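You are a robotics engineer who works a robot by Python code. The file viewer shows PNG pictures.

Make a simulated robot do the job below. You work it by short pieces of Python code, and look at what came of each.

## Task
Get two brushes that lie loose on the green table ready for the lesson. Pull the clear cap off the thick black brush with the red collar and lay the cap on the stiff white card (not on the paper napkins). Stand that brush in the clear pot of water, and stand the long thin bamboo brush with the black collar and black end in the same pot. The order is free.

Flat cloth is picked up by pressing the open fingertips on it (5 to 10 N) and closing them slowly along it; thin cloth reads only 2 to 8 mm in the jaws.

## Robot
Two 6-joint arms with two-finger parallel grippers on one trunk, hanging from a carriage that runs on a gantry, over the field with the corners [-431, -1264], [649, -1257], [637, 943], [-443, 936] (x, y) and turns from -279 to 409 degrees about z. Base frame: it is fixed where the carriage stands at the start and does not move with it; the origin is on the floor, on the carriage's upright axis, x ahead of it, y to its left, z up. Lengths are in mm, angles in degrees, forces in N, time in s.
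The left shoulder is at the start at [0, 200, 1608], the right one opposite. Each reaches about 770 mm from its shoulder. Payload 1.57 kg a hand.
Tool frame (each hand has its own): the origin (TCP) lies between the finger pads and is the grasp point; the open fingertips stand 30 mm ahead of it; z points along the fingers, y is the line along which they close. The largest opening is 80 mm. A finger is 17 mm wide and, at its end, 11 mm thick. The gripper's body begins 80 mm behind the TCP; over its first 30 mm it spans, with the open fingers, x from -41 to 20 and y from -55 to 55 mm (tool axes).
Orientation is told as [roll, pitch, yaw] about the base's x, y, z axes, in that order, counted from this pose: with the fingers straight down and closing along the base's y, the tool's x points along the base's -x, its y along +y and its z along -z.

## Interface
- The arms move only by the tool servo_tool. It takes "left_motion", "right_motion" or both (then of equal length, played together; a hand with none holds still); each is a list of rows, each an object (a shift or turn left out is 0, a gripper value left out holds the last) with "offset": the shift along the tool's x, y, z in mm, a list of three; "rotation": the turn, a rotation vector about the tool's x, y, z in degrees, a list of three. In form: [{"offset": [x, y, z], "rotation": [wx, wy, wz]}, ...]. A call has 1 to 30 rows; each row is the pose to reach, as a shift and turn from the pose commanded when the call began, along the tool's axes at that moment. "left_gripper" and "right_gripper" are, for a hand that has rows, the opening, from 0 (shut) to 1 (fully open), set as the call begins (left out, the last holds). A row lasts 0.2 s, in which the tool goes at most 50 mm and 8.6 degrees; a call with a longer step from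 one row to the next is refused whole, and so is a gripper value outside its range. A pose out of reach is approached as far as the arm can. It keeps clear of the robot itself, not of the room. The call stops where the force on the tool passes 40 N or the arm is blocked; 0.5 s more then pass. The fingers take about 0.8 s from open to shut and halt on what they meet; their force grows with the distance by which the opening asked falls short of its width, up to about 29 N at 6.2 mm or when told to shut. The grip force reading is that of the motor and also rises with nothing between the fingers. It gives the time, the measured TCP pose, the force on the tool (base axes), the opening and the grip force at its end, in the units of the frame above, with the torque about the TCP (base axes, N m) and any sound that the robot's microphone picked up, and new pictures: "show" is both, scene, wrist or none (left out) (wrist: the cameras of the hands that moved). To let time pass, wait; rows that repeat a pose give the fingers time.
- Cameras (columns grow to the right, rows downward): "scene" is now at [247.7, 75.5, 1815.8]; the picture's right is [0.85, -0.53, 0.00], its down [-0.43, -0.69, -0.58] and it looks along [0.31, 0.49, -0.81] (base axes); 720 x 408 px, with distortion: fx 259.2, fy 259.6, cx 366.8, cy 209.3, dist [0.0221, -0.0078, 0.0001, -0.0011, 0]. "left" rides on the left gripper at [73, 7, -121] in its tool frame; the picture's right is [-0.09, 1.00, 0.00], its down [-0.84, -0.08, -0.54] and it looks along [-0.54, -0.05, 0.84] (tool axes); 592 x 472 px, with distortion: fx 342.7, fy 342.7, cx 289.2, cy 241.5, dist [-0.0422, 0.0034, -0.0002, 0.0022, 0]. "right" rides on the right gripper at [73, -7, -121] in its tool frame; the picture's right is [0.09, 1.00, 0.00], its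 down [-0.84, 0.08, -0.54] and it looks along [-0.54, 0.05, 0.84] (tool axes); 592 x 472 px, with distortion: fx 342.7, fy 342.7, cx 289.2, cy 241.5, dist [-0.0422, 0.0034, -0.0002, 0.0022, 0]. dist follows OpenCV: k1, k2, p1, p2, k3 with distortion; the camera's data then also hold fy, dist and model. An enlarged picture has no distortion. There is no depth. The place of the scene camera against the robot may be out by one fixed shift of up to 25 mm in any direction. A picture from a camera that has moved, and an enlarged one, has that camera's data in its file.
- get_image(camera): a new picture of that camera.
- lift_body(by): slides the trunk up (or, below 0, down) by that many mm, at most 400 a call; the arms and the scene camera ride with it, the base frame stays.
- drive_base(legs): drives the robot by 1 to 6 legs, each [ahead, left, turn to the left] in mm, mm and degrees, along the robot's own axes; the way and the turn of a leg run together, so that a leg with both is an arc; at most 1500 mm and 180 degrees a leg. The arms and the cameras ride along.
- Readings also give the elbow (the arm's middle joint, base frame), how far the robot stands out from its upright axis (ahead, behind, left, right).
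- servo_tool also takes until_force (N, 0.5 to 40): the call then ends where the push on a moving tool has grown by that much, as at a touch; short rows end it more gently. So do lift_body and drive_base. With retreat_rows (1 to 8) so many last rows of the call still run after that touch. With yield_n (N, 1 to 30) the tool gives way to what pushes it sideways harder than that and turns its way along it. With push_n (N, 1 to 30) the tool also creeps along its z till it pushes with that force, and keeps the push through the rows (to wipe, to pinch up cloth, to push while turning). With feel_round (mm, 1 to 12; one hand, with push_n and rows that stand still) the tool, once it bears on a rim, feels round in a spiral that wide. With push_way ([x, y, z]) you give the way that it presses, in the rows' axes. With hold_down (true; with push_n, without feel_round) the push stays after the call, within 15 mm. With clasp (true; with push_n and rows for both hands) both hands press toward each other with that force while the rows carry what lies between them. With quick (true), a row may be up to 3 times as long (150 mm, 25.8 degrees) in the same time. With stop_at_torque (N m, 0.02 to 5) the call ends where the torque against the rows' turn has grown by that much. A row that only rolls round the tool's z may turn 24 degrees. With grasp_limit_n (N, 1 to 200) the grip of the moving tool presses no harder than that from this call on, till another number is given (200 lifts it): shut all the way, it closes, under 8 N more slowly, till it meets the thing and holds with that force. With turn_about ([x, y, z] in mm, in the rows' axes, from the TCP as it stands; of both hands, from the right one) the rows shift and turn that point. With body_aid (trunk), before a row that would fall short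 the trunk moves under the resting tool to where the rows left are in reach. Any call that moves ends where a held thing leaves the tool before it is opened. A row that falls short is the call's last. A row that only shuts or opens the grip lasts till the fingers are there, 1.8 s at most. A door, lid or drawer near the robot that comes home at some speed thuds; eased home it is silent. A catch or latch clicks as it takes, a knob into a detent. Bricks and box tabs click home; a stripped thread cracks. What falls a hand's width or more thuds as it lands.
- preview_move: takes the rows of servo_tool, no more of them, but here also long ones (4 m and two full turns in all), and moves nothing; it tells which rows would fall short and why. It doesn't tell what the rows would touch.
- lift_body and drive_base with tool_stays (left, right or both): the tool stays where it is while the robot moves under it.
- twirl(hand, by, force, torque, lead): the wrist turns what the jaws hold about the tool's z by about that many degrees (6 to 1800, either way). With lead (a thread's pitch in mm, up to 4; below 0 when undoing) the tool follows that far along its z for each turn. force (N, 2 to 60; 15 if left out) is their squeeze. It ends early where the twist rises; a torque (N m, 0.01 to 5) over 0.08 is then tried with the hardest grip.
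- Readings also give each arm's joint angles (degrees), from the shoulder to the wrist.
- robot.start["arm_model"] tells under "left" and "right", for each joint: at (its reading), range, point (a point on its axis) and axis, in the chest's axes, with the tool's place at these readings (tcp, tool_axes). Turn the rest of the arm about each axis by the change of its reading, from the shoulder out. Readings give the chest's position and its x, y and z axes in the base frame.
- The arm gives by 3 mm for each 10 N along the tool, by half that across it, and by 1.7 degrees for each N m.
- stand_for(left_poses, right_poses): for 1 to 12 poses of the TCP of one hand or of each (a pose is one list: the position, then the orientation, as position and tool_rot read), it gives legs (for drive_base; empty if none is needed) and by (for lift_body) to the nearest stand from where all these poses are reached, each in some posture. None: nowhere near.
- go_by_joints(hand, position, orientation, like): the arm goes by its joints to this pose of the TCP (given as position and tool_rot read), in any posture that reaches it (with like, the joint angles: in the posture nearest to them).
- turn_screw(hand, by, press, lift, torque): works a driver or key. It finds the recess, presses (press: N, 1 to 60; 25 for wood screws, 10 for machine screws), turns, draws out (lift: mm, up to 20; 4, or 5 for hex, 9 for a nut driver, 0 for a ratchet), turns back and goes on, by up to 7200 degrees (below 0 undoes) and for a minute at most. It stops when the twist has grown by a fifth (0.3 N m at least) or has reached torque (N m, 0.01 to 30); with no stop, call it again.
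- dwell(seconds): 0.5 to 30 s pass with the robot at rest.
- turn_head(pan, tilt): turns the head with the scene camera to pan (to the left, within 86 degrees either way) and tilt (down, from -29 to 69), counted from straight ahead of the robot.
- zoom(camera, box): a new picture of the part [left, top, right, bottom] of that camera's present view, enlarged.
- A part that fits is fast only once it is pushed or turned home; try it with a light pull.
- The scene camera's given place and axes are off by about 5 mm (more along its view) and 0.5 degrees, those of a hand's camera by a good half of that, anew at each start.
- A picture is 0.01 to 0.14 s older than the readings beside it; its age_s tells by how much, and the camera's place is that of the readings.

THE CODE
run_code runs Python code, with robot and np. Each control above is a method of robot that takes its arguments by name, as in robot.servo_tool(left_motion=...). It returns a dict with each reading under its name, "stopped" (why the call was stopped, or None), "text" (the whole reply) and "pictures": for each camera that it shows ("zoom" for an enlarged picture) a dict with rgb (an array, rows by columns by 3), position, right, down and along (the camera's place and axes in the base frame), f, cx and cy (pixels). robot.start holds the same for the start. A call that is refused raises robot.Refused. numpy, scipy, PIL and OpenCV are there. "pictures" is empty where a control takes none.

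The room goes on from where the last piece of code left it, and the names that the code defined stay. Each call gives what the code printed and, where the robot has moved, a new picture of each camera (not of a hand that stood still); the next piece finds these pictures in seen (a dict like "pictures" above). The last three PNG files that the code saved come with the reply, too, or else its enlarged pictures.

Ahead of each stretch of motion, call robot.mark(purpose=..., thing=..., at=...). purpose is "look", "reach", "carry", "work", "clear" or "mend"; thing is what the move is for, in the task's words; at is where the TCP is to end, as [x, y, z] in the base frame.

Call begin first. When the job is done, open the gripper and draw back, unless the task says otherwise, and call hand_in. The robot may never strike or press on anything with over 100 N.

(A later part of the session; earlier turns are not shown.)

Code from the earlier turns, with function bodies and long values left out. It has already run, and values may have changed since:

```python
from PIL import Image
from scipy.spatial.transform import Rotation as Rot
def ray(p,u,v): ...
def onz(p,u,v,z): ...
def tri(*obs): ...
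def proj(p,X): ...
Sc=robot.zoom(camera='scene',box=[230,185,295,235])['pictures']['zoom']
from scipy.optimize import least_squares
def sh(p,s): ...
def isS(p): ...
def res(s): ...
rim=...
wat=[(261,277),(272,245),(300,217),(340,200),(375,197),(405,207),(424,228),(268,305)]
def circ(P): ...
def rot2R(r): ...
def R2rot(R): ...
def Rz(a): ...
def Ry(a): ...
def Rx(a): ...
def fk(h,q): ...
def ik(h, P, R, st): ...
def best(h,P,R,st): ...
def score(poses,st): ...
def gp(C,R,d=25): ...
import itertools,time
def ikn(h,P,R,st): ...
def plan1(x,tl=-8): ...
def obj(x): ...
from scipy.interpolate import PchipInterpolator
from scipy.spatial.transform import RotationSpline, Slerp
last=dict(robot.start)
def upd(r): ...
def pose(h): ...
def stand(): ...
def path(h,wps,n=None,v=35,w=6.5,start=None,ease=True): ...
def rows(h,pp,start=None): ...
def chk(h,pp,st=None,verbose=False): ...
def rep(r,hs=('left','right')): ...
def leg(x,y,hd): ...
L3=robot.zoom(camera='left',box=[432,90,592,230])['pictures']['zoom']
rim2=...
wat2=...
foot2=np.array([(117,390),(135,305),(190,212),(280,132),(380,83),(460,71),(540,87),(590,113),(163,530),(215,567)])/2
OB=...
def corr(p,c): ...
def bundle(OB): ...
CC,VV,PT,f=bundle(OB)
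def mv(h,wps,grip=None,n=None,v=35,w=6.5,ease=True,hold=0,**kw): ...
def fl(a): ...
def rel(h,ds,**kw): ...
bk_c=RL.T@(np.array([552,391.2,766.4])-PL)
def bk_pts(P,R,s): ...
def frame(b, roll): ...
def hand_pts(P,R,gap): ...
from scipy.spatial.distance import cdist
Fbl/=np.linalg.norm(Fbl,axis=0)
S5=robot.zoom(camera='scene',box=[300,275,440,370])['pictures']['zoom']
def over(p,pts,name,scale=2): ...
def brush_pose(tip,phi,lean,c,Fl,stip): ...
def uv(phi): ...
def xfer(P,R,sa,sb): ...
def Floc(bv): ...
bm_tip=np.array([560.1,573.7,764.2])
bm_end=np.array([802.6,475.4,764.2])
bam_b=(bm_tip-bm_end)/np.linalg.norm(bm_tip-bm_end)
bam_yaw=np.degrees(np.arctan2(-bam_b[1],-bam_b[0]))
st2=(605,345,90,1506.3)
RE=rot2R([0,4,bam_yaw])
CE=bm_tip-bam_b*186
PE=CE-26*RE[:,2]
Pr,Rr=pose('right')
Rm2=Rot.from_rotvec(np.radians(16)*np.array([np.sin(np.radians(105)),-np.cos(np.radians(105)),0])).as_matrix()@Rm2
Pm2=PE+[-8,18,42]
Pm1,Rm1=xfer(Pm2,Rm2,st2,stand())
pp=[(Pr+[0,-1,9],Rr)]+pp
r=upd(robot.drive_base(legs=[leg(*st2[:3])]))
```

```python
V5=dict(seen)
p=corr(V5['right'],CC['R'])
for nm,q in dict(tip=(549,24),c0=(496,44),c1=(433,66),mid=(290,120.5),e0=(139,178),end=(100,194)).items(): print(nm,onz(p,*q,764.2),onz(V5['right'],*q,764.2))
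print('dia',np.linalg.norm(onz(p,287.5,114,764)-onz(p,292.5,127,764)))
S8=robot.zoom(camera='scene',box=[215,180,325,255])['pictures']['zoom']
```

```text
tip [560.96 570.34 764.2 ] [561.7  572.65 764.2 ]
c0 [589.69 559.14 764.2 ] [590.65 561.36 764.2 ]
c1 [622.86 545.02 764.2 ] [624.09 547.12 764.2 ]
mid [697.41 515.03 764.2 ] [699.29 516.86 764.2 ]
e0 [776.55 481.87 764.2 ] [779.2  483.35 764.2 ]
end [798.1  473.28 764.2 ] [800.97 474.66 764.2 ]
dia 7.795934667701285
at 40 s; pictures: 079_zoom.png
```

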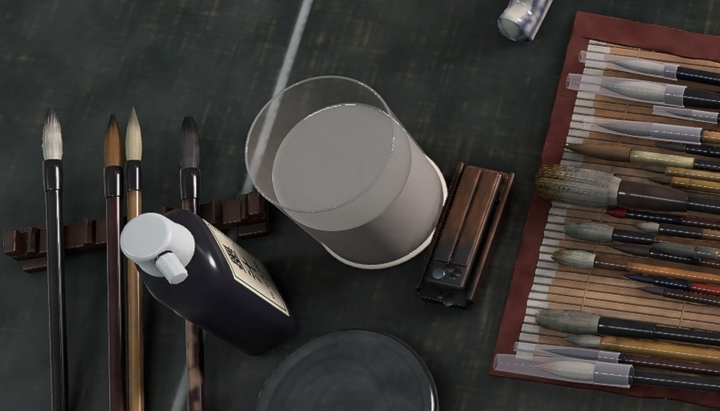

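```python
bm_tip=np.array([561.3,571.5,764.3]);bm_end=np.array([799.5,474,764.3]);bam_b=(bm_tip-bm_end)/np.linalg.norm(bm_tip-bm_end);bam_yaw=np.degrees(np.arctan2(-bam_b[1],-bam_b[0]))
RE=rot2R([0,4,bam_yaw]);CE=bm_tip-bam_b*183;PE=CE-26.5*RE[:,2];print(PE)
Pr,Rr=pose('right')
pp=path('right',[(PE+[-1,2,19],Slerp([0,1],Rot.from_matrix([Rr,RE]))(0.88).as_matrix()),(PE+[0,0,7],RE)],w=7.5);chk('right',pp,verbose=True)
print([round(hand_pts(P,R,30)[:,2].min()) for P,R in pp])
r=upd(robot.servo_tool(right_motion=rows('right',pp)));rep(r,('right',))
R8=robot.zoom(camera='right',box=[200,60,380,280])['pictures']['zoom']
```

```text
[732.37 501.48 790.74]
   [724. 521. 833.] [-27. -14.   0.  72.  -5. -42.  79.] 12.9 64.8
   [724. 519. 832.] [-27. -14.   0.  72.  -5. -43.  83.] 11.7 64.8
   [725. 517. 831.] [-27. -14.   0.  71.  -5. -45.  88.] 10.4 64.4
   [726. 516. 830.] [-27. -13.   0.  71.  -4. -46.  93.] 9.2 63.4
   [727. 514. 828.] [-26. -13.   0.  70.  -4. -47.  99.] 8.0 61.9
   [728. 512. 826.] [-26. -12.   0.  69.  -3. -48. 104.] 7.1 59.7
   [728. 510. 823.] [-25. -11.   0.  68.  -2. -49. 109.] 6.4 57.0
   [729. 508. 820.] [-24. -10.   0.  66.  -1. -49. 113.] 5.9 53.7
   [730. 506. 817.] [-23.  -9.   0.  65.  -0. -49. 118.] 5.7 50.2
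   [731. 505. 813.] [-22.  -9.   0.  63.   1. -49. 121.] 5.7 46.4
   [731. 503. 810.] [-21.  -8.   0.  61.   2. -49. 125.] 5.9 42.7
   [732. 502. 804.] [-20.  -6.   0.  57.   3. -48. 127.] 7.2 36.9
   [732. 501. 798.] [-19.  -5.   0.  54.   4. -46. 129.] 8.8 30.7
right rows 13 min joint margin 5.7 min reach margin 30.7 end q [-19.  -5.   0.  54.   4. -46. 129.]
[796, 796, 796, 795, 794, 792, 790, 787, 784, 781, 778, 773, 767]
t 42.6 stopped None stand (602.2, 340.6, 90.6, 1506.8)
right [731.5, 501.6, 797.9] [0.3, 3.9, -22.5] F [0.1, -0.1, -0.1] gap 30.2 0.0 q [-20.4, -5.5, 0.0, 54.7, 3.6, -46.4, 130.8]
at 43 s; pictures: scene, right, 081_zoom.png
```

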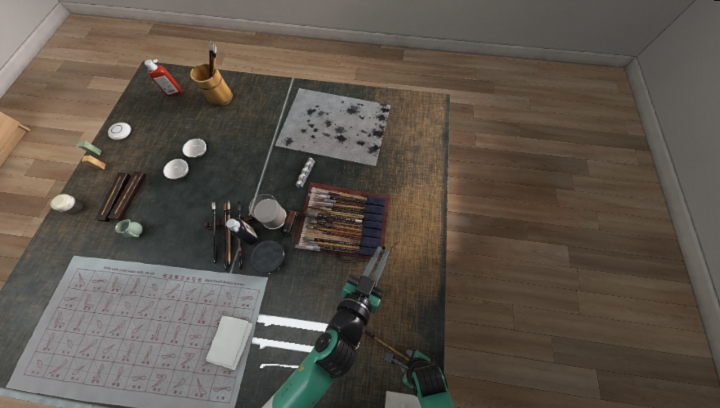

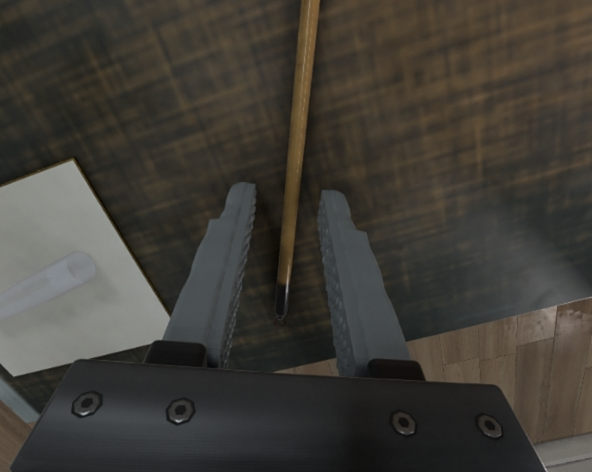

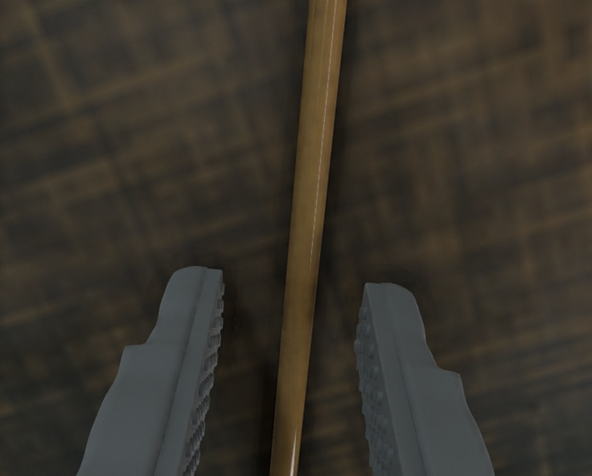

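```python
Pr,Rr=pose('right');ey=Rr[:,1]
r=rel('right',[ey*a+np.array([0,0,-d]) for a,d in ((0.9,2),(1.6,3.8),(1.8,5.2),(1.8,6.3),(1.8,7.4),(1.8,8.5),(1.8,9.6))],until_force=2.5)
if 788.5<last['right_position'][2]<793:
    r=rel('right',[(0,0,0.3)],grip=0.0)
R9=robot.zoom(camera='right',box=[200,0,380,340])['pictures']['zoom']
```

```text
t 44.5 stopped stopped in row 7 (right hand): the force on the tool changed by as much as was asked; the commanded pose now lies on the row's line, as far along as the tool got stand (602.2, 340.6, 90.6, 1506.7)
right [730.5, 503.6, 791.0] [0.2, 3.9, -22.4] F [0.1, 1.3, -0.2] gap 30.2 0.1 q [-19.9, -3.4, 0.0, 49.7, 3.8, -43.6, 129.9]
t 45.2 stopped None stand (602.2, 340.6, 90.6, 1506.7)
right [730.6, 503.7, 791.0] [0.2, 3.9, -22.4] F [0.2, -0.2, -0.1] gap 5.9 28.9 q [-19.9, -3.4, 0.0, 49.7, 3.8, -43.6, 129.9]
at 45 s; pictures: scene, right, 085_zoom.png
```

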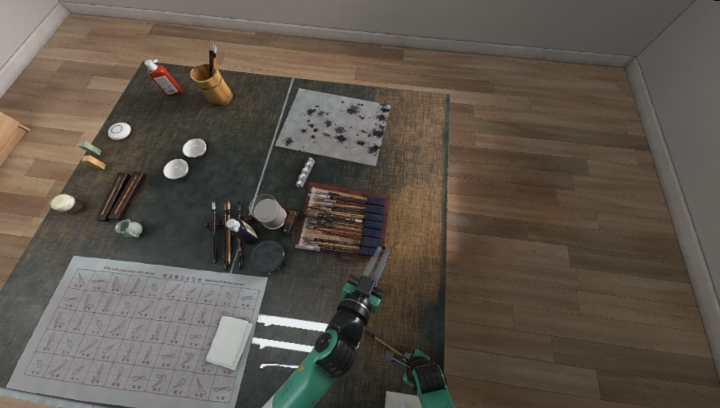

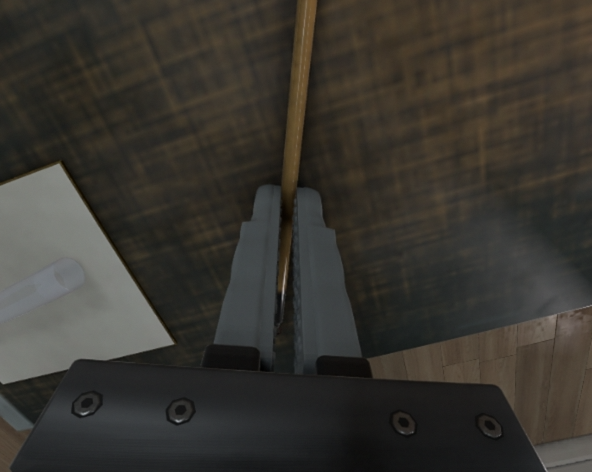

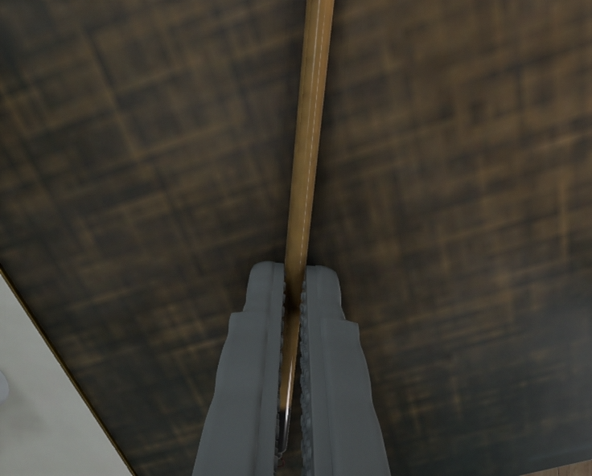

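```python
Pr,Rr=pose('right')
s_g=(Pr+26.5*Rr[:,2]-bm_tip)@(-bam_b);print('grasp from tip',s_g)
bm_c=np.array([0,0,26.7]);bm_b=Rr.T@np.array([*bam_b[:2],0.003]);bm_b[1]=0;bm_b/=np.linalg.norm(bm_b);print(bm_b)
Image.fromarray(S8['rgb']).crop((100,50,480,370)).resize((1140,960),Image.LANCZOS).save('a.png')
```

```text
grasp from tip 180.5639749721616
[1.   0.   0.07]
at 45 s; pictures: a.png
```

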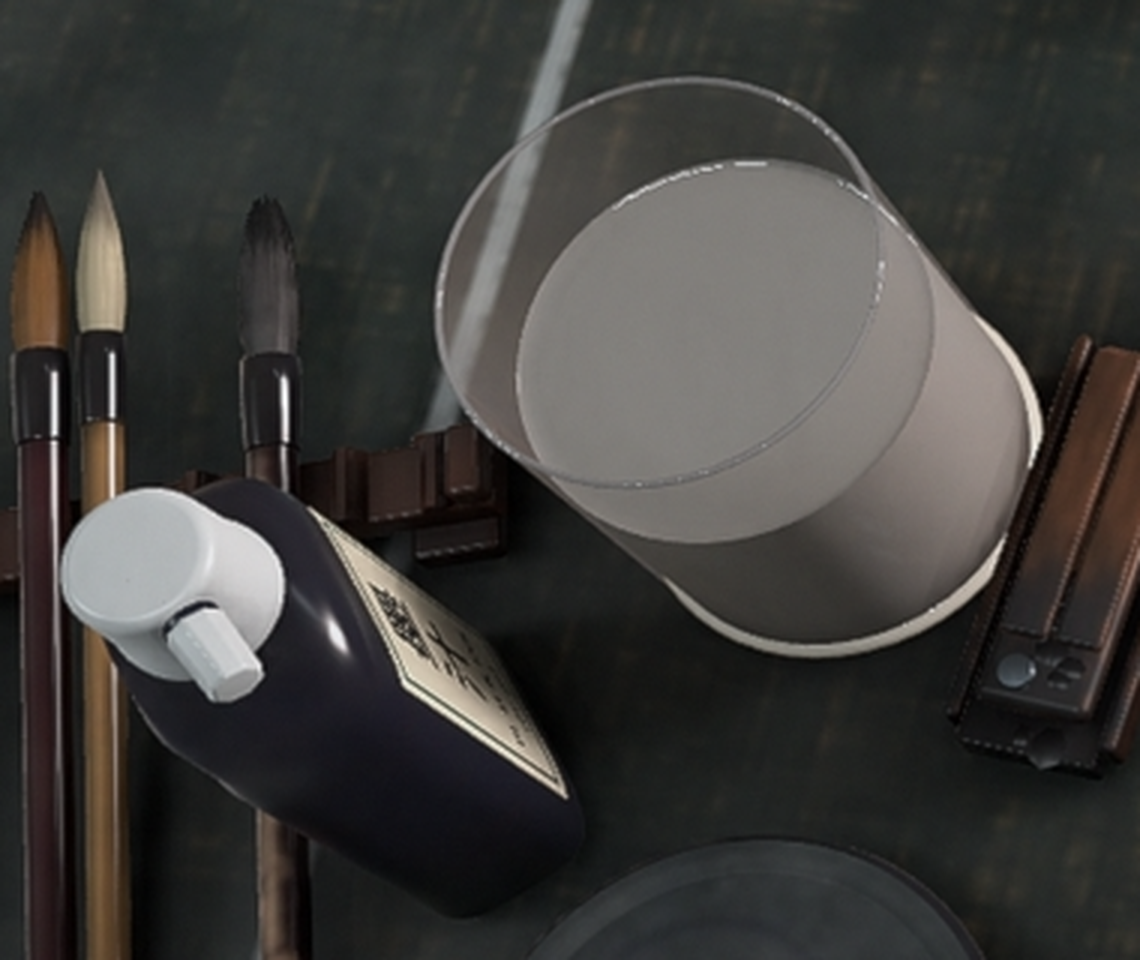

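```python
c3=lambda L:np.array([((u+.5)/3-.5+100,(v+.5)/3-.5+50) for u,v in L])
rim3=c3([(437,305),(450,240),(490,178),(550,123),(620,90),(695,77),(780,97),(835,140),(872,200),(882,262),(868,325),(825,398),(765,445),(700,473),(630,486),(550,473),(485,432),(448,372)])
foot3=c3([(1043,425),(1028,375),(995,330),(990,582),(940,620),(880,649),(815,658),(750,650),(700,622),(675,593)])
wat3=c3([(517,375),(535,300),(580,238),(650,187),(750,159),(840,180),(905,230),(934,310),(915,395),(860,475),(780,528),(700,543),(610,525),(545,460)])
S5b=S5
OB2={k:list(v) for k,v in OB.items()}
h2=lambda u,v:((u+.5)/2-.5,(v+.5)/2-.5)
OB2['c_nw'].append(('S',3,S5,*h2(790,412)));OB2['c_ne'].append(('S',3,S5,*h2(1078,283)));OB2['c_se'].append(('S',3,S5,*h2(1240,647)))
OB2['bm_tip']+= [('S',3,S5,*h2(351,122)),('R',5,V5['right'],549,24)];OB2['bm_c1']+=[('S',3,S5,*h2(525,121)),('R',5,V5['right'],433,66)];OB2['bm_end']+=[('S',3,S5,*h2(1010,118)),('R',5,V5['right'],98,195)]
OB2['bottle']=[('S',0,Sc,226,354),('S',5,S8,*c3([(138,556)])[0])]
ZP={'c_nw':761.8,'c_ne':761.8,'c_se':761.8,'c_sw':761.8,'bm_tip':764.5,'bm_c1':764.5,'bm_end':764,'bk_end':764.6,'cap_m':769.3}
CIR=[('L',1,L3,rim2,'rim'),('L',1,L3,foot2,'foot'),('L',1,L3,wat2,'wat'),('S',0,Sc,np.array(rim,float),'rim'),('S',0,Sc,np.array(wat,float),'wat'),('S',5,S8,rim3,'rim'),('S',5,S8,foot3,'foot'),('S',5,S8,wat3,'wat')]
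HD={0:0.1,3:60.1,5:90.5}
def cS(p,c,s,hd):
    q=corr(p,c);q['position']=q['position']+Rz(hd)@s;return q
def bundle2(OB,CIR):
    names=list(OB);views=sorted({(o[0],o[1]) for v in OB.values() for o in v}|{c[:2] for c in CIR});nv=len(views)
    X0=np.array([tri(*[o[2:] for o in OB[n]])[0] for n in names])
    def un(x): return dict(zip('LRS',x[:18].reshape(3,6))),x[18:21],x[21:28],dict(zip(views,x[28:28+6*nv].reshape(nv,6))),x[28+6*nv:].reshape(-1,3)
    def cam(C,s,Vv,c,vi,p): return cS(p,C[c]+Vv[(c,vi)],s,HD[vi]) if c=='S' else corr(p,C[c]+Vv[(c,vi)])
    def rs(x):
        C,s,pt,Vv,X=un(x);r=[]
        for n,Xn in zip(names,X):
            for c,vi,p,u,v in OB[n]:
                o,d=ray(cam(C,s,Vv,c,vi,p),u,v);r+=list(np.cross(d,Xn-o)/(0.7 if c!='S' else 1.0))
            if n in ZP:r.append((Xn[2]-ZP[n])/0.8)
        for c,vi,p,pts,k in CIR:
            q=cam(C,s,Vv,c,vi,p);z,rad={'rim':(pt[2],pt[3]),'wat':(pt[4],pt[5]),'foot':(761,pt[6])}[k]
            r+=[(np.linalg.norm(onz(q,u,v,z)[:2]-pt[:2])-rad)/0.8 for u,v in pts]
        for c in 'LR': r+=list(C[c][:3]/2.5)+list(C[c][3:]/0.3)
        r+=list(C['S'][:3]/5)+list(C['S'][3:]/0.5)+list(s/10)
        for k in views: r+=list(Vv[k][:3]/0.8)+list(Vv[k][3:]/0.15)
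        return np.array(r)
    x0=np.r_[np.zeros(21),[197,899,876,45,837,44,46],np.zeros(6*nv),X0.ravel()]
    f=least_squares(rs,x0,loss='soft_l1',max_nfev=25);C,s,pt,Vv,X=un(f.x)
    sd=np.sqrt(np.diag(np.linalg.inv(f.jac.T@f.jac)))
    return C,s,pt,dict(zip(names,X)),f,sd
t0=time.time();CC2,sS2,pot,PT2,f,sd=bundle2(OB2,CIR);print(time.time()-t0)
print(CC2,sS2);print('pot',pot,sd[21:28]);print(f.cost,np.abs(f.fun).max());print(PT2)
```

```text
31.99496555328369
{'L': array([ 1.87,  0.24, -4.92,  0.14,  0.1 , -0.01]), 'R': array([ 0.73, -0.64, -0.21,  0.27, -0.08, -0.03]), 'S': array([-4.16, -7.96,  1.11,  0.23,  0.11,  0.39])} [-3.46 -2.01  0.86]
pot [192.68 901.33 876.37  45.73 837.55  44.57  46.46] [1.61 1.87 0.76 0.25 0.79 0.26 0.33]
36.401710287172754 2.4139621920936616
{'c_nw': array([679.37, 408.95, 761.55]), 'c_ne': array([799.57, 408.97, 761.94]), 'c_se': array([799.98, 274.14, 762.02]), 'c_sw': array([680.08, 273.63, 761.81]), 'bk_end': array([625.14, 390.8 , 764.69]), 'bk_col': array([448.6 , 388.79, 770.75]), 'cap_m': array([431.47, 388.89, 769.38]), 'cap_t': array([338.21, 388.76, 770.54]), 'bk_tip': array([372.35, 388.93, 770.88]), 'bm_end': array([801.21, 474.09, 763.18]), 'bm_c1': array([623.34, 545.73, 765.12]), 'bm_tip': array([560.13, 572.22, 763.42]), 'bottle': array([127.6 , 817.77, 912.82])}
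at 45 s; pictures: none, as the robot has not moved
```

```python
POT=np.array([192.7,901.3]);RIM=876.4;BOT=np.array([127.6,817.8,913.])
def fkw(h,q,st):
    P,R,pts=fk(h,q);B=Rz(st[2]);return B@P+[st[0],st[1],st[3]],B@R
def jpath(h,poses,st=None,v=38,w=7.3,n=None):
    st=st or stand();P0,R0_=pose(h);al=[(P0,R0_)]+poses
    Q=np.array([ikn(h,P,R,st)[0] for P,R in al]);E=np.array([P-fkw(h,q,st)[0] for (P,R),q in zip(al,Q)])
    s=np.r_[0,np.cumsum(np.abs(np.diff(Q,axis=0)).max(1))];u=np.linspace(0,s[-1],200)
    Qi=PchipInterpolator(s,Q)(u);Ei=PchipInterpolator(s,E)(u);F=[fkw(h,q,st) for q in Qi];F=[(P+e,R) for (P,R),e in zip(F,Ei)]
    c=np.r_[0,np.cumsum([max(np.linalg.norm(a[0]-b[0])/v,np.degrees(Rot.from_matrix(a[1].T@b[1]).magnitude())/w) for a,b in zip(F[:-1],F[1:])])]
    n=n or int(np.ceil(c[-1]*1.12))+1;t=np.arange(1,n+1)/n;t=0.75*t+0.25*(3*t*t-2*t**3)
    idx=np.interp(t*c[-1],c,np.arange(200));out=[]
    for i in idx:
        uu=np.interp(i,np.arange(200),u);P,R=fkw(h,PchipInterpolator(s,Q)(uu),st);out.append((P+PchipInterpolator(s,E)(uu),R))
    out[-1]=poses[-1];return out
Fbm=Floc(bm_b)
def bm_pts(P,R,s): return P+(R@(bm_c[:,None]+np.outer(bm_b,s))).T
phi1=105
PLc,RLc=pose('left')
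Phv,Rhv=brush_pose([*(POT+10*uv(phi1)),905],phi1,33,bk_c,Fbl,182)
hd3=stand()[2]+phi1-last['left_tool_rot'][2];d=Rz(hd3-stand()[2])@(PLc-np.array([*stand()[:2],0]));st3=(Phv[0]-d[0],Phv[1]-d[1],hd3,stand()[3]);print('st3',st3)
Pf,Rf=brush_pose([*(POT-36*uv(phi1)),767],phi1,33,bk_c,Fbl,182)
print('left final',Pf,ikn('left',Pf,Rf,st3))
phi2=168;off=-15*uv(phi2-90)
Pf2,Rf2=brush_pose([*(POT+off-32*uv(phi2)),767],phi2,31.5,bm_c,Fbm,181);Ph2,Rh2=brush_pose([*(POT+off+8*uv(phi2)),900],phi2,31.5,bm_c,Fbm,181)
print('right final',Pf2,R2rot(Rf2),ikn('right',Pf2,Rf2,st3),'hover',Ph2,ikn('right',Ph2,Rh2,st3))
Pw3=np.array([385,965,960.]);Rw3=rot2R([0,-36,150]);print('wait',ikn('right',Pw3,Rw3,st3),bm_pts(Pw3,Rw3,np.array([-77,181.])))
Pw2,Rw2=xfer(Pw3,Rw3,st3,stand());Pr,Rr=pose('right')
pp=jpath('right',[(Pr+[0,3,22],Rot.from_rotvec([np.radians(3),0,0]).as_matrix()@Rr),(Pw2,Rw2)]);chk('right',pp,verbose=True)
LB=np.vstack([bk_pts(PLc,RLc,np.arange(-73,184,8.)),hand_pts(PLc,RLc,8)])
print([(bm_pts(P,R,np.array([181.]))[0].round(0).tolist(),round(cdist(np.vstack([bm_pts(P,R,np.arange(-77,182,8.)),hand_pts(P,R,6)]),LB).min())) for P,R in pp])
```

```text
st3 (np.float64(381.08999693906094), np.float64(644.7051693478564), 122.69999999999999, 1506.7)
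left final [182.3  939.35 929.44] (array([-39.05,   5.2 ,   0.  ,  40.12,  46.46,  27.42, -34.24]), np.float64(38.121167199904455), np.float64(13.286578901533744), np.float64(204.3913177845783))
right final [149.71 895.1  936.73] [  0.   -54.77 168.  ] (array([-31.88,   3.38,   0.  ,  58.63,  54.24, -13.51, -61.31]), np.float64(41.489007135046556), np.float64(39.14634434932697), np.float64(243.1027044184085)) hover [ 110.58  903.42 1069.73] (array([-33.77,   2.16,   0.  ,  94.54,  13.77, -43.31, -16.83]), np.float64(11.68630170799537), np.float64(124.89240070079308), np.float64(282.1632459007153))
wait (array([ 14.  , -20.11,   0.  , 101.37,  27.91, -55.99, -51.91]), np.float64(-0.9875566524435015), np.float64(145.95449465813073), np.float64(154.48940255737088)) [[ 320.12 1002.46  987.61]
 [ 491.96  903.24  822.72]]
   [730. 508. 815.] [-21.  -9.   0.  63.   2. -48. 132.] 6.6 48.0
   [725. 523. 835.] [-21. -12.   0.  72.   2. -50. 130.] 4.7 64.9
   [722. 535. 852.] [-20. -13.   0.  78.   3. -52. 125.] 3.5 79.0
   [722. 543. 866.] [-19. -15.   0.  82.   3. -52. 118.] 2.6 89.8
   [722. 550. 877.] [-18. -16.   0.  85.   4. -53. 111.] 1.9 98.5
   [723. 556. 886.] [-16. -17.   0.  88.   4. -54. 104.] 1.4 105.8
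   [725. 561. 895.] [-15. -17.   0.  90.   5. -54.  96.] 1.0 112.0
   [726. 565. 902.] [-13. -18.   0.  92.   6. -54.  88.] 0.6 117.4
   [728. 569. 908.] [-12. -18.   0.  94.   7. -55.  80.] 0.3 122.1
   [731. 573. 914.] [-10. -18.   0.  95.   8. -55.  71.] 0.1 126.2
   [733. 576. 919.] [ -9. -19.   0.  96.   9. -55.  63.] -0.1 129.7
   [736. 580. 924.] [ -7. -19.   0.  97.  10. -55.  54.] -0.3 132.7
   [739. 583. 928.] [ -5. -19.   0.  98.  12. -55.  45.] -0.5 135.3
   [742. 585. 932.] [ -4. -19.   0.  99.  13. -56.  36.] -0.6 137.5
   [745. 588. 935.] [ -2. -20.   0.  99.  14. -56.  27.] -0.7 139.4
   [748. 591. 939.] [ -0. -20.   0. 100.  16. -56.  18.] -0.8 141.0
   [751. 593. 942.] [  1. -20.   0. 100.  17. -56.   9.] -0.8 142.3
   [754. 596. 945.] [  3. -20.   0. 101.  19. -56.   1.] -0.9 143.3
   [757. 598. 947.] [  5. -20.   0. 101.  20. -56.  -8.] -0.9 144.2
   [760. 600. 950.] [  7. -20.   0. 101.  21. -56. -16.] -0.9 144.8
   [764. 602. 952.] [  8. -20.   0. 101.  23. -56. -24.] -1.0 145.3
   [767. 604. 954.] [ 10. -20.   0. 101.  24. -56. -31.] -1.0 145.6
   [770. 606. 956.] [ 11. -20.   0. 101.  25. -56. -39.] -1.0 145.8
   [773. 608. 958.] [ 13. -20.   0. 101.  27. -56. -46.] -1.0 145.9
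   [776. 610. 960.] [ 14. -20.   0. 101.  28. -56. -52.] -1.0 146.0
right rows 25 min joint margin -1.0 min reach margin 48.0 end q [ 14. -20.   0. 101.  28. -56. -52.]
[([561.0, 579.0, 793.0], 102), ([553.0, 590.0, 821.0], 89), ([546.0, 589.0, 843.0], 84), ([541.0, 582.0, 858.0], 80), ([539.0, 572.0, 868.0], 79), ([539.0, 560.0, 875.0], 80), ([541.0, 547.0, 880.0], 80), ([546.0, 533.0, 882.0], 83), ([553.0, 519.0, 882.0], 88), ([562.0, 505.0, 881.0], 96), ([574.0, 492.0, 878.0], 105), ([588.0, 481.0, 874.0], 113), ([604.0, 471.0, 869.0], 115), ([622.0, 462.0, 864.0], 118), ([641.0, 456.0, 858.0], 120), ([661.0, 452.0, 853.0], 117), ([682.0, 451.0, 847.0], 115), ([703.0, 451.0, 841.0], 114), ([724.0, 454.0, 837.0], 113), ([745.0, 459.0, 832.0], 114), ([765.0, 465.0, 829.0], 116), ([784.0, 473.0, 826.0], 119), ([802.0, 481.0, 824.0], 122), ([818.0, 491.0, 823.0], 125), ([834.0, 501.0, 823.0], 128)]
at 45 s; pictures: none, as the robot has not moved
```

```python
Pw3=np.array([368,1005,955.]);Rw3=rot2R([0,-38,140]);print('wait',ikn('right',Pw3,Rw3,st3),bm_pts(Pw3,Rw3,np.array([-77,181.])))
Pw2,Rw2=xfer(Pw3,Rw3,st3,stand());Pr,Rr=pose('right')
pp=jpath('right',[(Pr+[0,3,22],Rot.from_rotvec([np.radians(3),0,0]).as_matrix()@Rr),(Pw2,Rw2)]);pp=[(Pr+[0,0.5,7],Rr)]+pp;chk('right',pp)
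print([(round(bm_pts(P,R,np.array([181.,-77]))[:,2].min()),round(cdist(np.vstack([bm_pts(P,R,np.arange(-77,182,8.)),hand_pts(P,R,6)]),LB).min())) for P,R in pp])
pv=robot.preview_move(right_motion=rows('right',pp));print(pv['text'])
if 'short' not in pv['text']:
    robot.mark(purpose='carry',thing='long thin bamboo brush',at=fl(Pw2))
    r=upd(robot.servo_tool(right_motion=rows('right',pp)));rep(r)
```

```text
wait (array([  8.07, -14.99,   0.  ,  95.13,  21.17, -46.92, -35.3 ]), np.float64(8.079667669846529), np.float64(126.67344659655345), np.float64(179.78486511325735)) [[ 311.39 1052.5   985.21]
 [ 458.89  928.74  813.49]]
right rows 25 min joint margin 6.7 min reach margin 30.4 end q [  8. -15.   0.  95.  21. -47. -35.]
[(771, 111), (785, 103), (797, 87), (812, 76), (826, 72), (839, 64), (851, 61), (863, 61), (875, 65), (884, 69), (881, 74), (876, 81), (870, 89), (863, 95), (856, 97), (848, 101), (841, 104), (835, 105), (829, 106), (824, 105), (820, 105), (817, 106), (815, 108), (814, 111), (813, 114)]
every row is in reach
t 50.7 stopped None stand (602.2, 340.6, 90.6, 1506.8)
left [603.9, 739.8, 1068.7] [-0.4, -66.5, 72.9] F [0.1, -1.2, -0.9] gap 8.1 29.5 q [-34.8, -4.5, 0.0, 92.0, -36.8, -26.6, 40.9]
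right [786.0, 652.7, 954.2] [0.0, -37.7, 108.3] F [-0.1, -0.7, 0.3] gap 5.9 28.7 q [8.5, -15.2, 0.0, 95.5, 21.4, -47.6, -36.1]
at 51 s; pictures: scene, right
```

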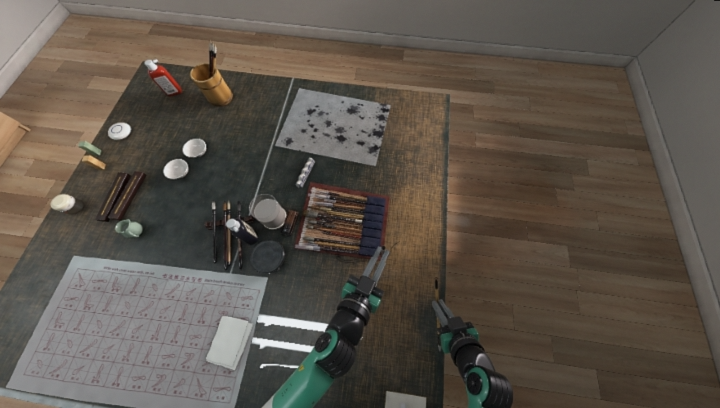

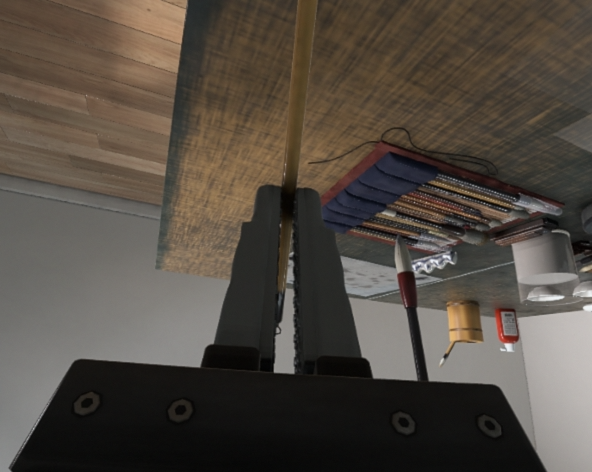

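```python
V6=dict(seen)
PLc,RLc=pose('left');tipL=bk_pts(PLc,RLc,np.array([181.]))[0];print(tipL,proj(corr(V6['right'],CC2['R']),tipL),'seen (398,236)')
R10=robot.zoom(camera='right',box=[350,210,592,380])['pictures']['zoom']
lg=leg(*st3[:3]);print(lg)
s0=stand();Pr,Rr=pose('right');tipR=bm_pts(Pr,Rr,np.array([181.]))[0]
for u in np.linspace(0,1,6):
    th=lg[2]*u;dd=Rz(s0[2]+th/2)[:2,:2]@np.array(lg[:2])*u*np.sinc(np.radians(th/2)/np.pi);s=(s0[0]+dd[0],s0[1]+dd[1],s0[2]+th,s0[3])
    print(np.round(s),xfer(tipL,np.eye(3),s0,s)[0].round(),xfer(tipR,np.eye(3),s0,s)[0].round())
```

```text
[582.14 668.08 907.13] [546.04 232.13] seen (398,236)
[359.39019635268244, 126.35190948161822, 32.099999999999994]
[ 602.  341.   91. 1507.] [582. 668. 907.] [823. 539. 813.]
[ 572.  411.   97. 1507.] [516. 734. 907.] [770. 633. 813.]
[ 535.  477.  103. 1507.] [442. 792. 907.] [706. 720. 813.]
[ 490.  538.  110. 1507.] [363. 841. 907.] [633. 799. 813.]
[ 438.  595.  116. 1507.] [278. 881. 907.] [552. 870. 813.]
[ 381.  645.  123. 1507.] [190. 911. 907.] [463. 931. 813.]
at 51 s; pictures: 090_zoom.png
```

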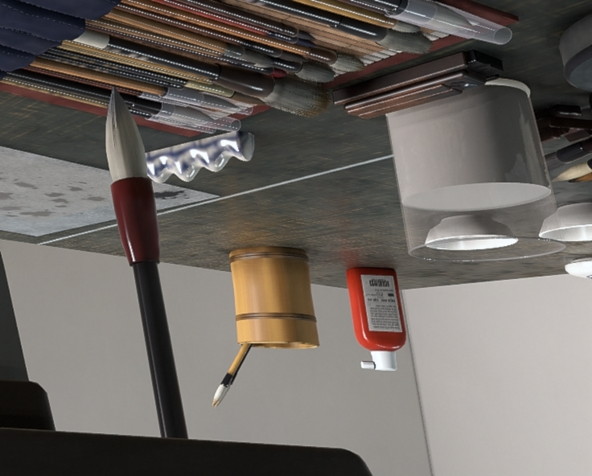

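```python
L9=robot.zoom(camera='left',box=[200,0,380,360])['pictures']['zoom']
S9=robot.zoom(camera='scene',box=[330,225,420,320])['pictures']['zoom']
def onplane(p,u,v,P,R):
    o,d=ray(p,u,v);n=R[:,1];return R.T@(o+d*((P-o)@n)/(d@n)-P)
p=corr(R10,CC2['R'])
Q=[onplane(p,u,v,PLc,RLc) for u,v in [(114,89),(131,180),(144,262),(174,438)]]
for q in Q: print(q,PLc+RLc@q)
d=Q[0]-Q[3];d/=np.linalg.norm(d);print('dir tool',d,'world',RLc@d,'z at x=0',Q[3][2]-Q[3][0]*d[2]/d[0],'tip s',Q[0][0]/d[0])
R11=robot.zoom(camera='right',box=[200,0,380,340])['pictures']['zoom']
```

```text
[157.54  -0.   118.78] [618.25 783.62 876.87]
[122.5    0.    97.55] [616.49 778.42 917.47]
[93.59 -0.   81.17] [615.36 775.11 950.51]
[39.51  0.   49.6 ] [ 612.97  768.11 1012.68]
dir tool [ 0.86 -0.    0.51] world [ 0.04  0.11 -0.99] z at x=0 26.440005625470945 tip s 182.6015228364521
at 51 s; pictures: 091_zoom.png, 092_zoom.png, 093_zoom.png
```

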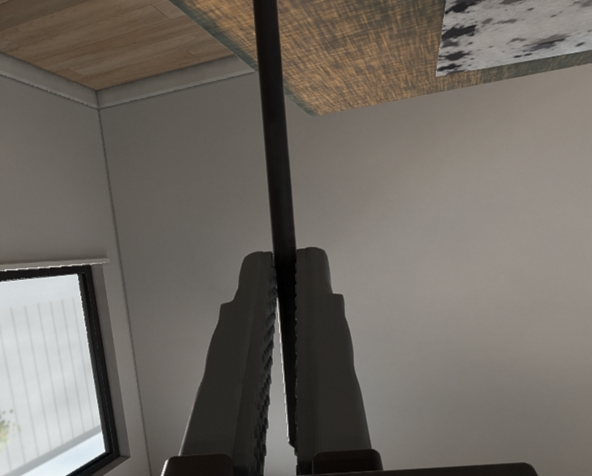

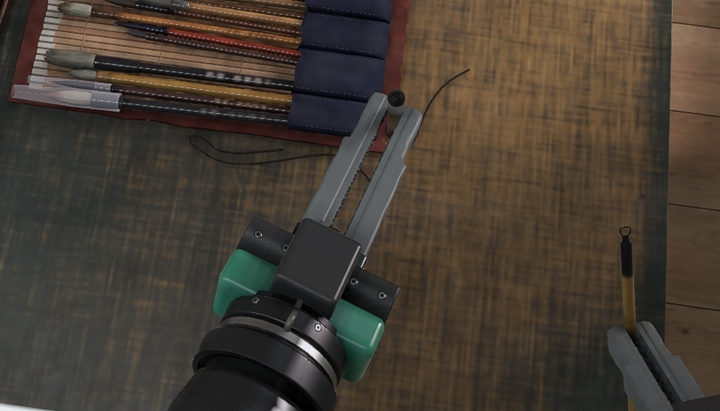

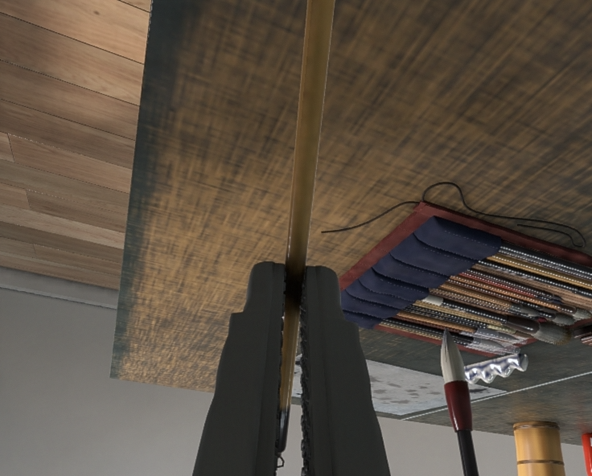

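```python
bk_c=np.array([0,0,26.4]);bk_b=d.copy();bk_b[1]=0;bk_b/=np.linalg.norm(bk_b);Fbl=Floc(bk_b);SK=182.5
st3=(385,635,122.7,stand()[3])
Phv,Rhv=brush_pose([*(POT+8*uv(phi1)),912],phi1,0,bk_c,Fbl,SK)
Pf,Rf=brush_pose([*(POT-35*uv(phi1)),767],phi1,32.5,bk_c,Fbl,SK)
print('hover',Phv,R2rot(Rhv),ikn('left',Phv,Rhv,st3));print('final',Pf,R2rot(Rf),ikn('left',Pf,Rf,st3))
print('right final',ikn('right',Pf2,Rf2,st3),'hover',ikn('right',Ph2,Rh2,st3))
Pw3=np.array([357,991,1010.]);Rw3=rot2R([0,-48,152]);print('wait',ikn('right',Pw3,Rw3,st3))
PLn,RLn=xfer(Phv,Rhv,st3,stand());Pw2,Rw2=xfer(Pw3,Rw3,st3,stand())
ppL=path('left',[(PLn,RLn)],n=9);ppR=path('right',[(Pw2,Rw2)],n=9);chk('left',ppL,verbose=True);chk('right',ppR,verbose=True)
print(robot.preview_move(left_motion=rows('left',ppL),right_motion=rows('right',ppR))['text'])
```

```text
hover [ 196.52  887.03 1107.85] [  0.   -59.62 105.  ] (array([-42.49, -18.07,   0.  , 119.33, -29.13, -47.98,  33.6 ]), np.float64(7.015398105841697), np.float64(207.46117379669028), np.float64(174.90568951585092))
final [179.49 950.58 944.42] [  0.   -27.12 105.  ] (array([-30.76,  12.64,   0.  ,  67.31,  -7.35, -53.66,  16.03]), np.float64(1.3392182353910655), np.float64(55.74141304257694), np.float64(324.51436114981834))
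right final (array([-30.26,   5.13,   0.  ,  56.35,  58.46, -14.4 , -66.45]), np.float64(40.60009628546247), np.float64(35.24379454067957), np.float64(250.9002404478073)) hover (array([-32.31,   3.61,   0.  ,  92.77,  15.5 , -43.37, -18.98]), np.float64(11.631908536831716), np.float64(119.67359492216508), np.float64(289.71622902589934))
wait (array([ 16.8 , -16.95,   0.  , 103.68,  39.98, -56.45, -59.67]), np.float64(-1.453869725405582), np.float64(153.40081605342652), np.float64(176.41797200963316))
   [ 602.  733. 1072.] [-35.  -5.   0.  94. -35. -28.  39.] 26.8 122.4
   [ 599.  724. 1076.] [-36.  -7.   0.  97. -33. -30.  37.] 24.5 132.2
   [ 596.  714. 1081.] [-37.  -8.   0. 101. -32. -33.  36.] 21.9 143.6
   [ 592.  703. 1086.] [-38. -10.   0. 104. -31. -36.  35.] 19.1 155.7
   [ 588.  691. 1091.] [-39. -12.   0. 108. -30. -39.  34.] 16.2 168.1
   [ 585.  680. 1096.] [-40. -14.   0. 112. -29. -42.  34.] 13.5 180.0
   [ 582.  670. 1101.] [-41. -16.   0. 115. -29. -44.  34.] 10.9 190.9
   [ 579.  661. 1105.] [-42. -17.   0. 117. -29. -46.  34.] 8.7 200.3
   [ 576.  654. 1108.] [-42. -18.   0. 119. -29. -48.  34.] 7.0 207.5
left rows 9 min joint margin 7.0 min reach margin 122.4 end q [-42. -18.   0. 119. -29. -48.  34.]
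   [785. 653. 959.] [ 10. -15.   0.  96.  24. -48. -39.] 6.7 128.4
   [783. 654. 964.] [ 11. -15.   0.  97.  26. -49. -42.] 6.0 131.8
   [780. 654. 971.] [ 12. -16.   0.  98.  28. -50. -45.] 5.2 135.4
   [778. 655. 978.] [ 13. -16.   0.  99.  30. -51. -48.] 4.1 139.2
   [776. 655. 986.] [ 14. -16.   0. 100.  33. -52. -51.] 3.0 142.9
   [773. 656. 993.] [ 15. -17.   0. 101.  35. -53. -54.] 1.7 146.3
   [ 771.  656. 1000.] [ 15. -17.   0. 102.  37. -54. -56.] 0.5 149.2
   [ 769.  657. 1006.] [ 16. -17.   0. 103.  39. -56. -58.] -0.6 151.6
   [ 768.  657. 1010.] [ 17. -17.   0. 104.  40. -56. -60.] -1.5 153.4
right rows 9 min joint margin -1.5 min reach margin 128.4 end q [ 17. -17.   0. 104.  40. -56. -60.]
every row is in reach
at 51 s; pictures: scene
```

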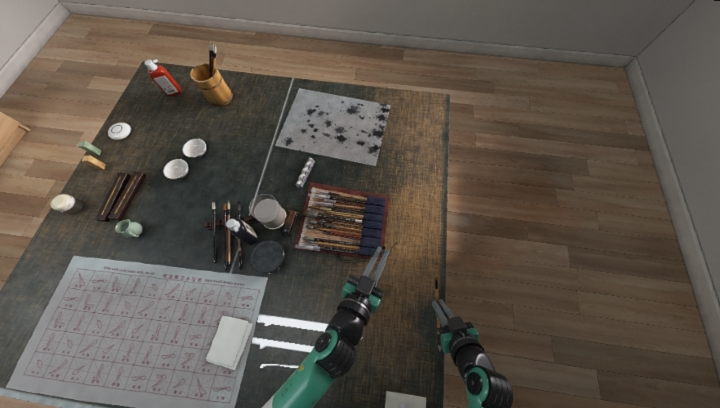

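```python
st3=(388,618,122.7,stand()[3])
print('left final',ikn('left',Pf,Rf,st3),'hover',ikn('left',Phv,Rhv,st3));print('right final',ikn('right',Pf2,Rf2,st3))
Pw3=np.array([352,985,1010.]);Rw3=rot2R([0,-50,150]);print('wait',ikn('right',Pw3,Rw3,st3))
PLn,RLn=xfer(Phv,Rhv,st3,stand());Pw2,Rw2=xfer(Pw3,Rw3,st3,stand())
ppL=path('left',[(PLn,RLn)],n=8);ppR=path('right',[(Pw2,Rw2)],n=8);chk('left',ppL);chk('right',ppR)
pv=robot.preview_move(left_motion=rows('left',ppL),right_motion=rows('right',ppR));print(pv['text'])
if 'short' not in pv['text']:
    robot.mark(purpose='carry',thing='thick black brush with the red collar',at=fl(Phv))
    r=upd(robot.servo_tool(left_motion=rows('left',ppL),right_motion=rows('right',ppR)));rep(r)
    r=upd(robot.drive_base(legs=[leg(*st3[:3])],until_force=8));rep(r)
```

```text
left final (array([-30.35,  16.61,   0.  ,  61.42,  -7.31, -51.7 ,  15.85]), np.float64(3.300010120983245), np.float64(44.166181727171704), np.float64(341.61479449629877)) hover (array([-40.73, -14.91,   0.  , 116.9 , -27.11, -47.81,  31.1 ]), np.float64(7.191174177643909), np.float64(198.63998342688382), np.float64(191.23774462332895))
right final (array([-27.24,   7.63,   0.  ,  52.97,  64.43, -16.3 , -74.15]), np.float64(38.698022183939074), np.float64(29.829454161402282), np.float64(261.6634229498759))
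wait (array([ 15.15, -15.8 ,   0.  , 101.33,  40.9 , -52.15, -58.45]), np.float64(2.8463090320711544), np.float64(145.84051339257115), np.float64(181.42950793015598))
left rows 8 min joint margin 7.2 min reach margin 122.6 end q [-41. -15.   0. 117. -27. -48.  31.]
right rows 8 min joint margin 2.8 min reach margin 128.2 end q [ 15. -16.   0. 101.  41. -52. -58.]
every row is in reach
t 52.7 stopped None stand (602.2, 340.6, 90.6, 1506.8)
left [582.4, 669.8, 1106.2] [0.1, -59.5, 72.7] F [0.9, 0.2, -0.9] gap 8.1 28.4 q [-41.0, -15.8, 0.0, 117.6, -27.5, -47.9, 31.5]
right [766.2, 671.4, 1011.4] [0.2, -50.2, 117.4] F [0.2, 1.1, 0.8] gap 5.9 29.1 q [14.6, -16.2, 0.0, 102.0, 40.6, -52.0, -57.6]
t 60.3 stopped None stand (389.2, 620.8, 122.6, 1506.2)
left [196.2, 885.7, 1106.0] [0.2, -59.6, 104.9] F [0.6, 1.0, 0.2] gap 8.1 29.0 q [-40.8, -15.8, 0.0, 117.6, -27.4, -47.8, 31.4]
right [352.9, 985.8, 1010.8] [0.3, -49.9, 149.7] F [0.2, 0.1, 0.3] gap 5.9 28.8 q [14.5, -16.2, 0.0, 102.0, 40.6, -52.0, -57.6]
at 60 s; pictures: scene, right, left
```

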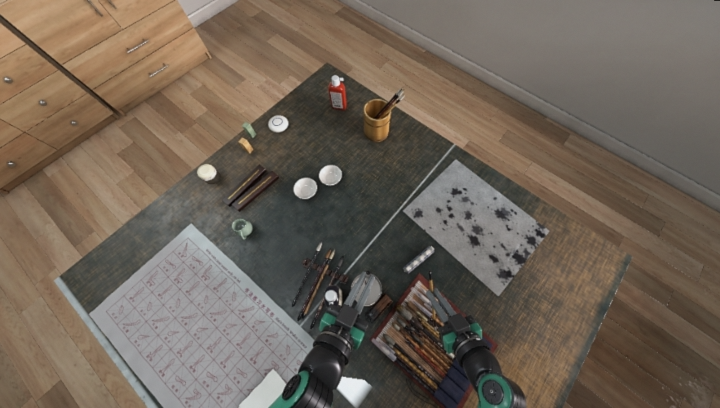

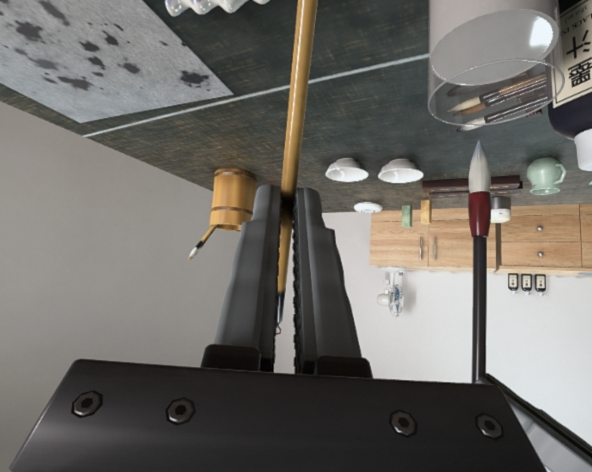

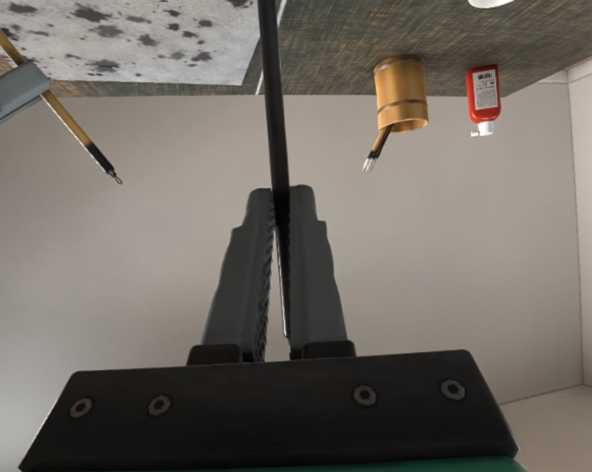

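```python
V7=dict(seen)
R12=robot.zoom(camera='right',box=[402,0,592,250])['pictures']['zoom']
S10=robot.zoom(camera='scene',box=[315,255,415,330])['pictures']['zoom']
L10=robot.zoom(camera='left',box=[0,10,150,200])['pictures']['zoom']
PLc,RLc=pose('left');Pr,Rr=pose('right')
def ring(c,z,r,n=24): return [np.array([c[0]+r*np.cos(a),c[1]+r*np.sin(a),z]) for a in np.arange(n)*2*np.pi/n]
over(corr(R12,CC2['R']),ring(POT,RIM,45.7)+list(bk_pts(PLc,RLc,np.array([SK,140,106,50]))),'a.png')
over(cS(S10,CC2['S'],sS2,stand()[2]),ring(POT,RIM,45.7)+list(bk_pts(PLc,RLc,np.array([SK,0,-71]))),'b.png')
over(corr(L10,CC2['L']),list(bm_pts(Pr,Rr,np.array([-77,-53,0,30]))),'c.png')
```

```text
at 60 s; pictures: a.png, b.png, c.png
```

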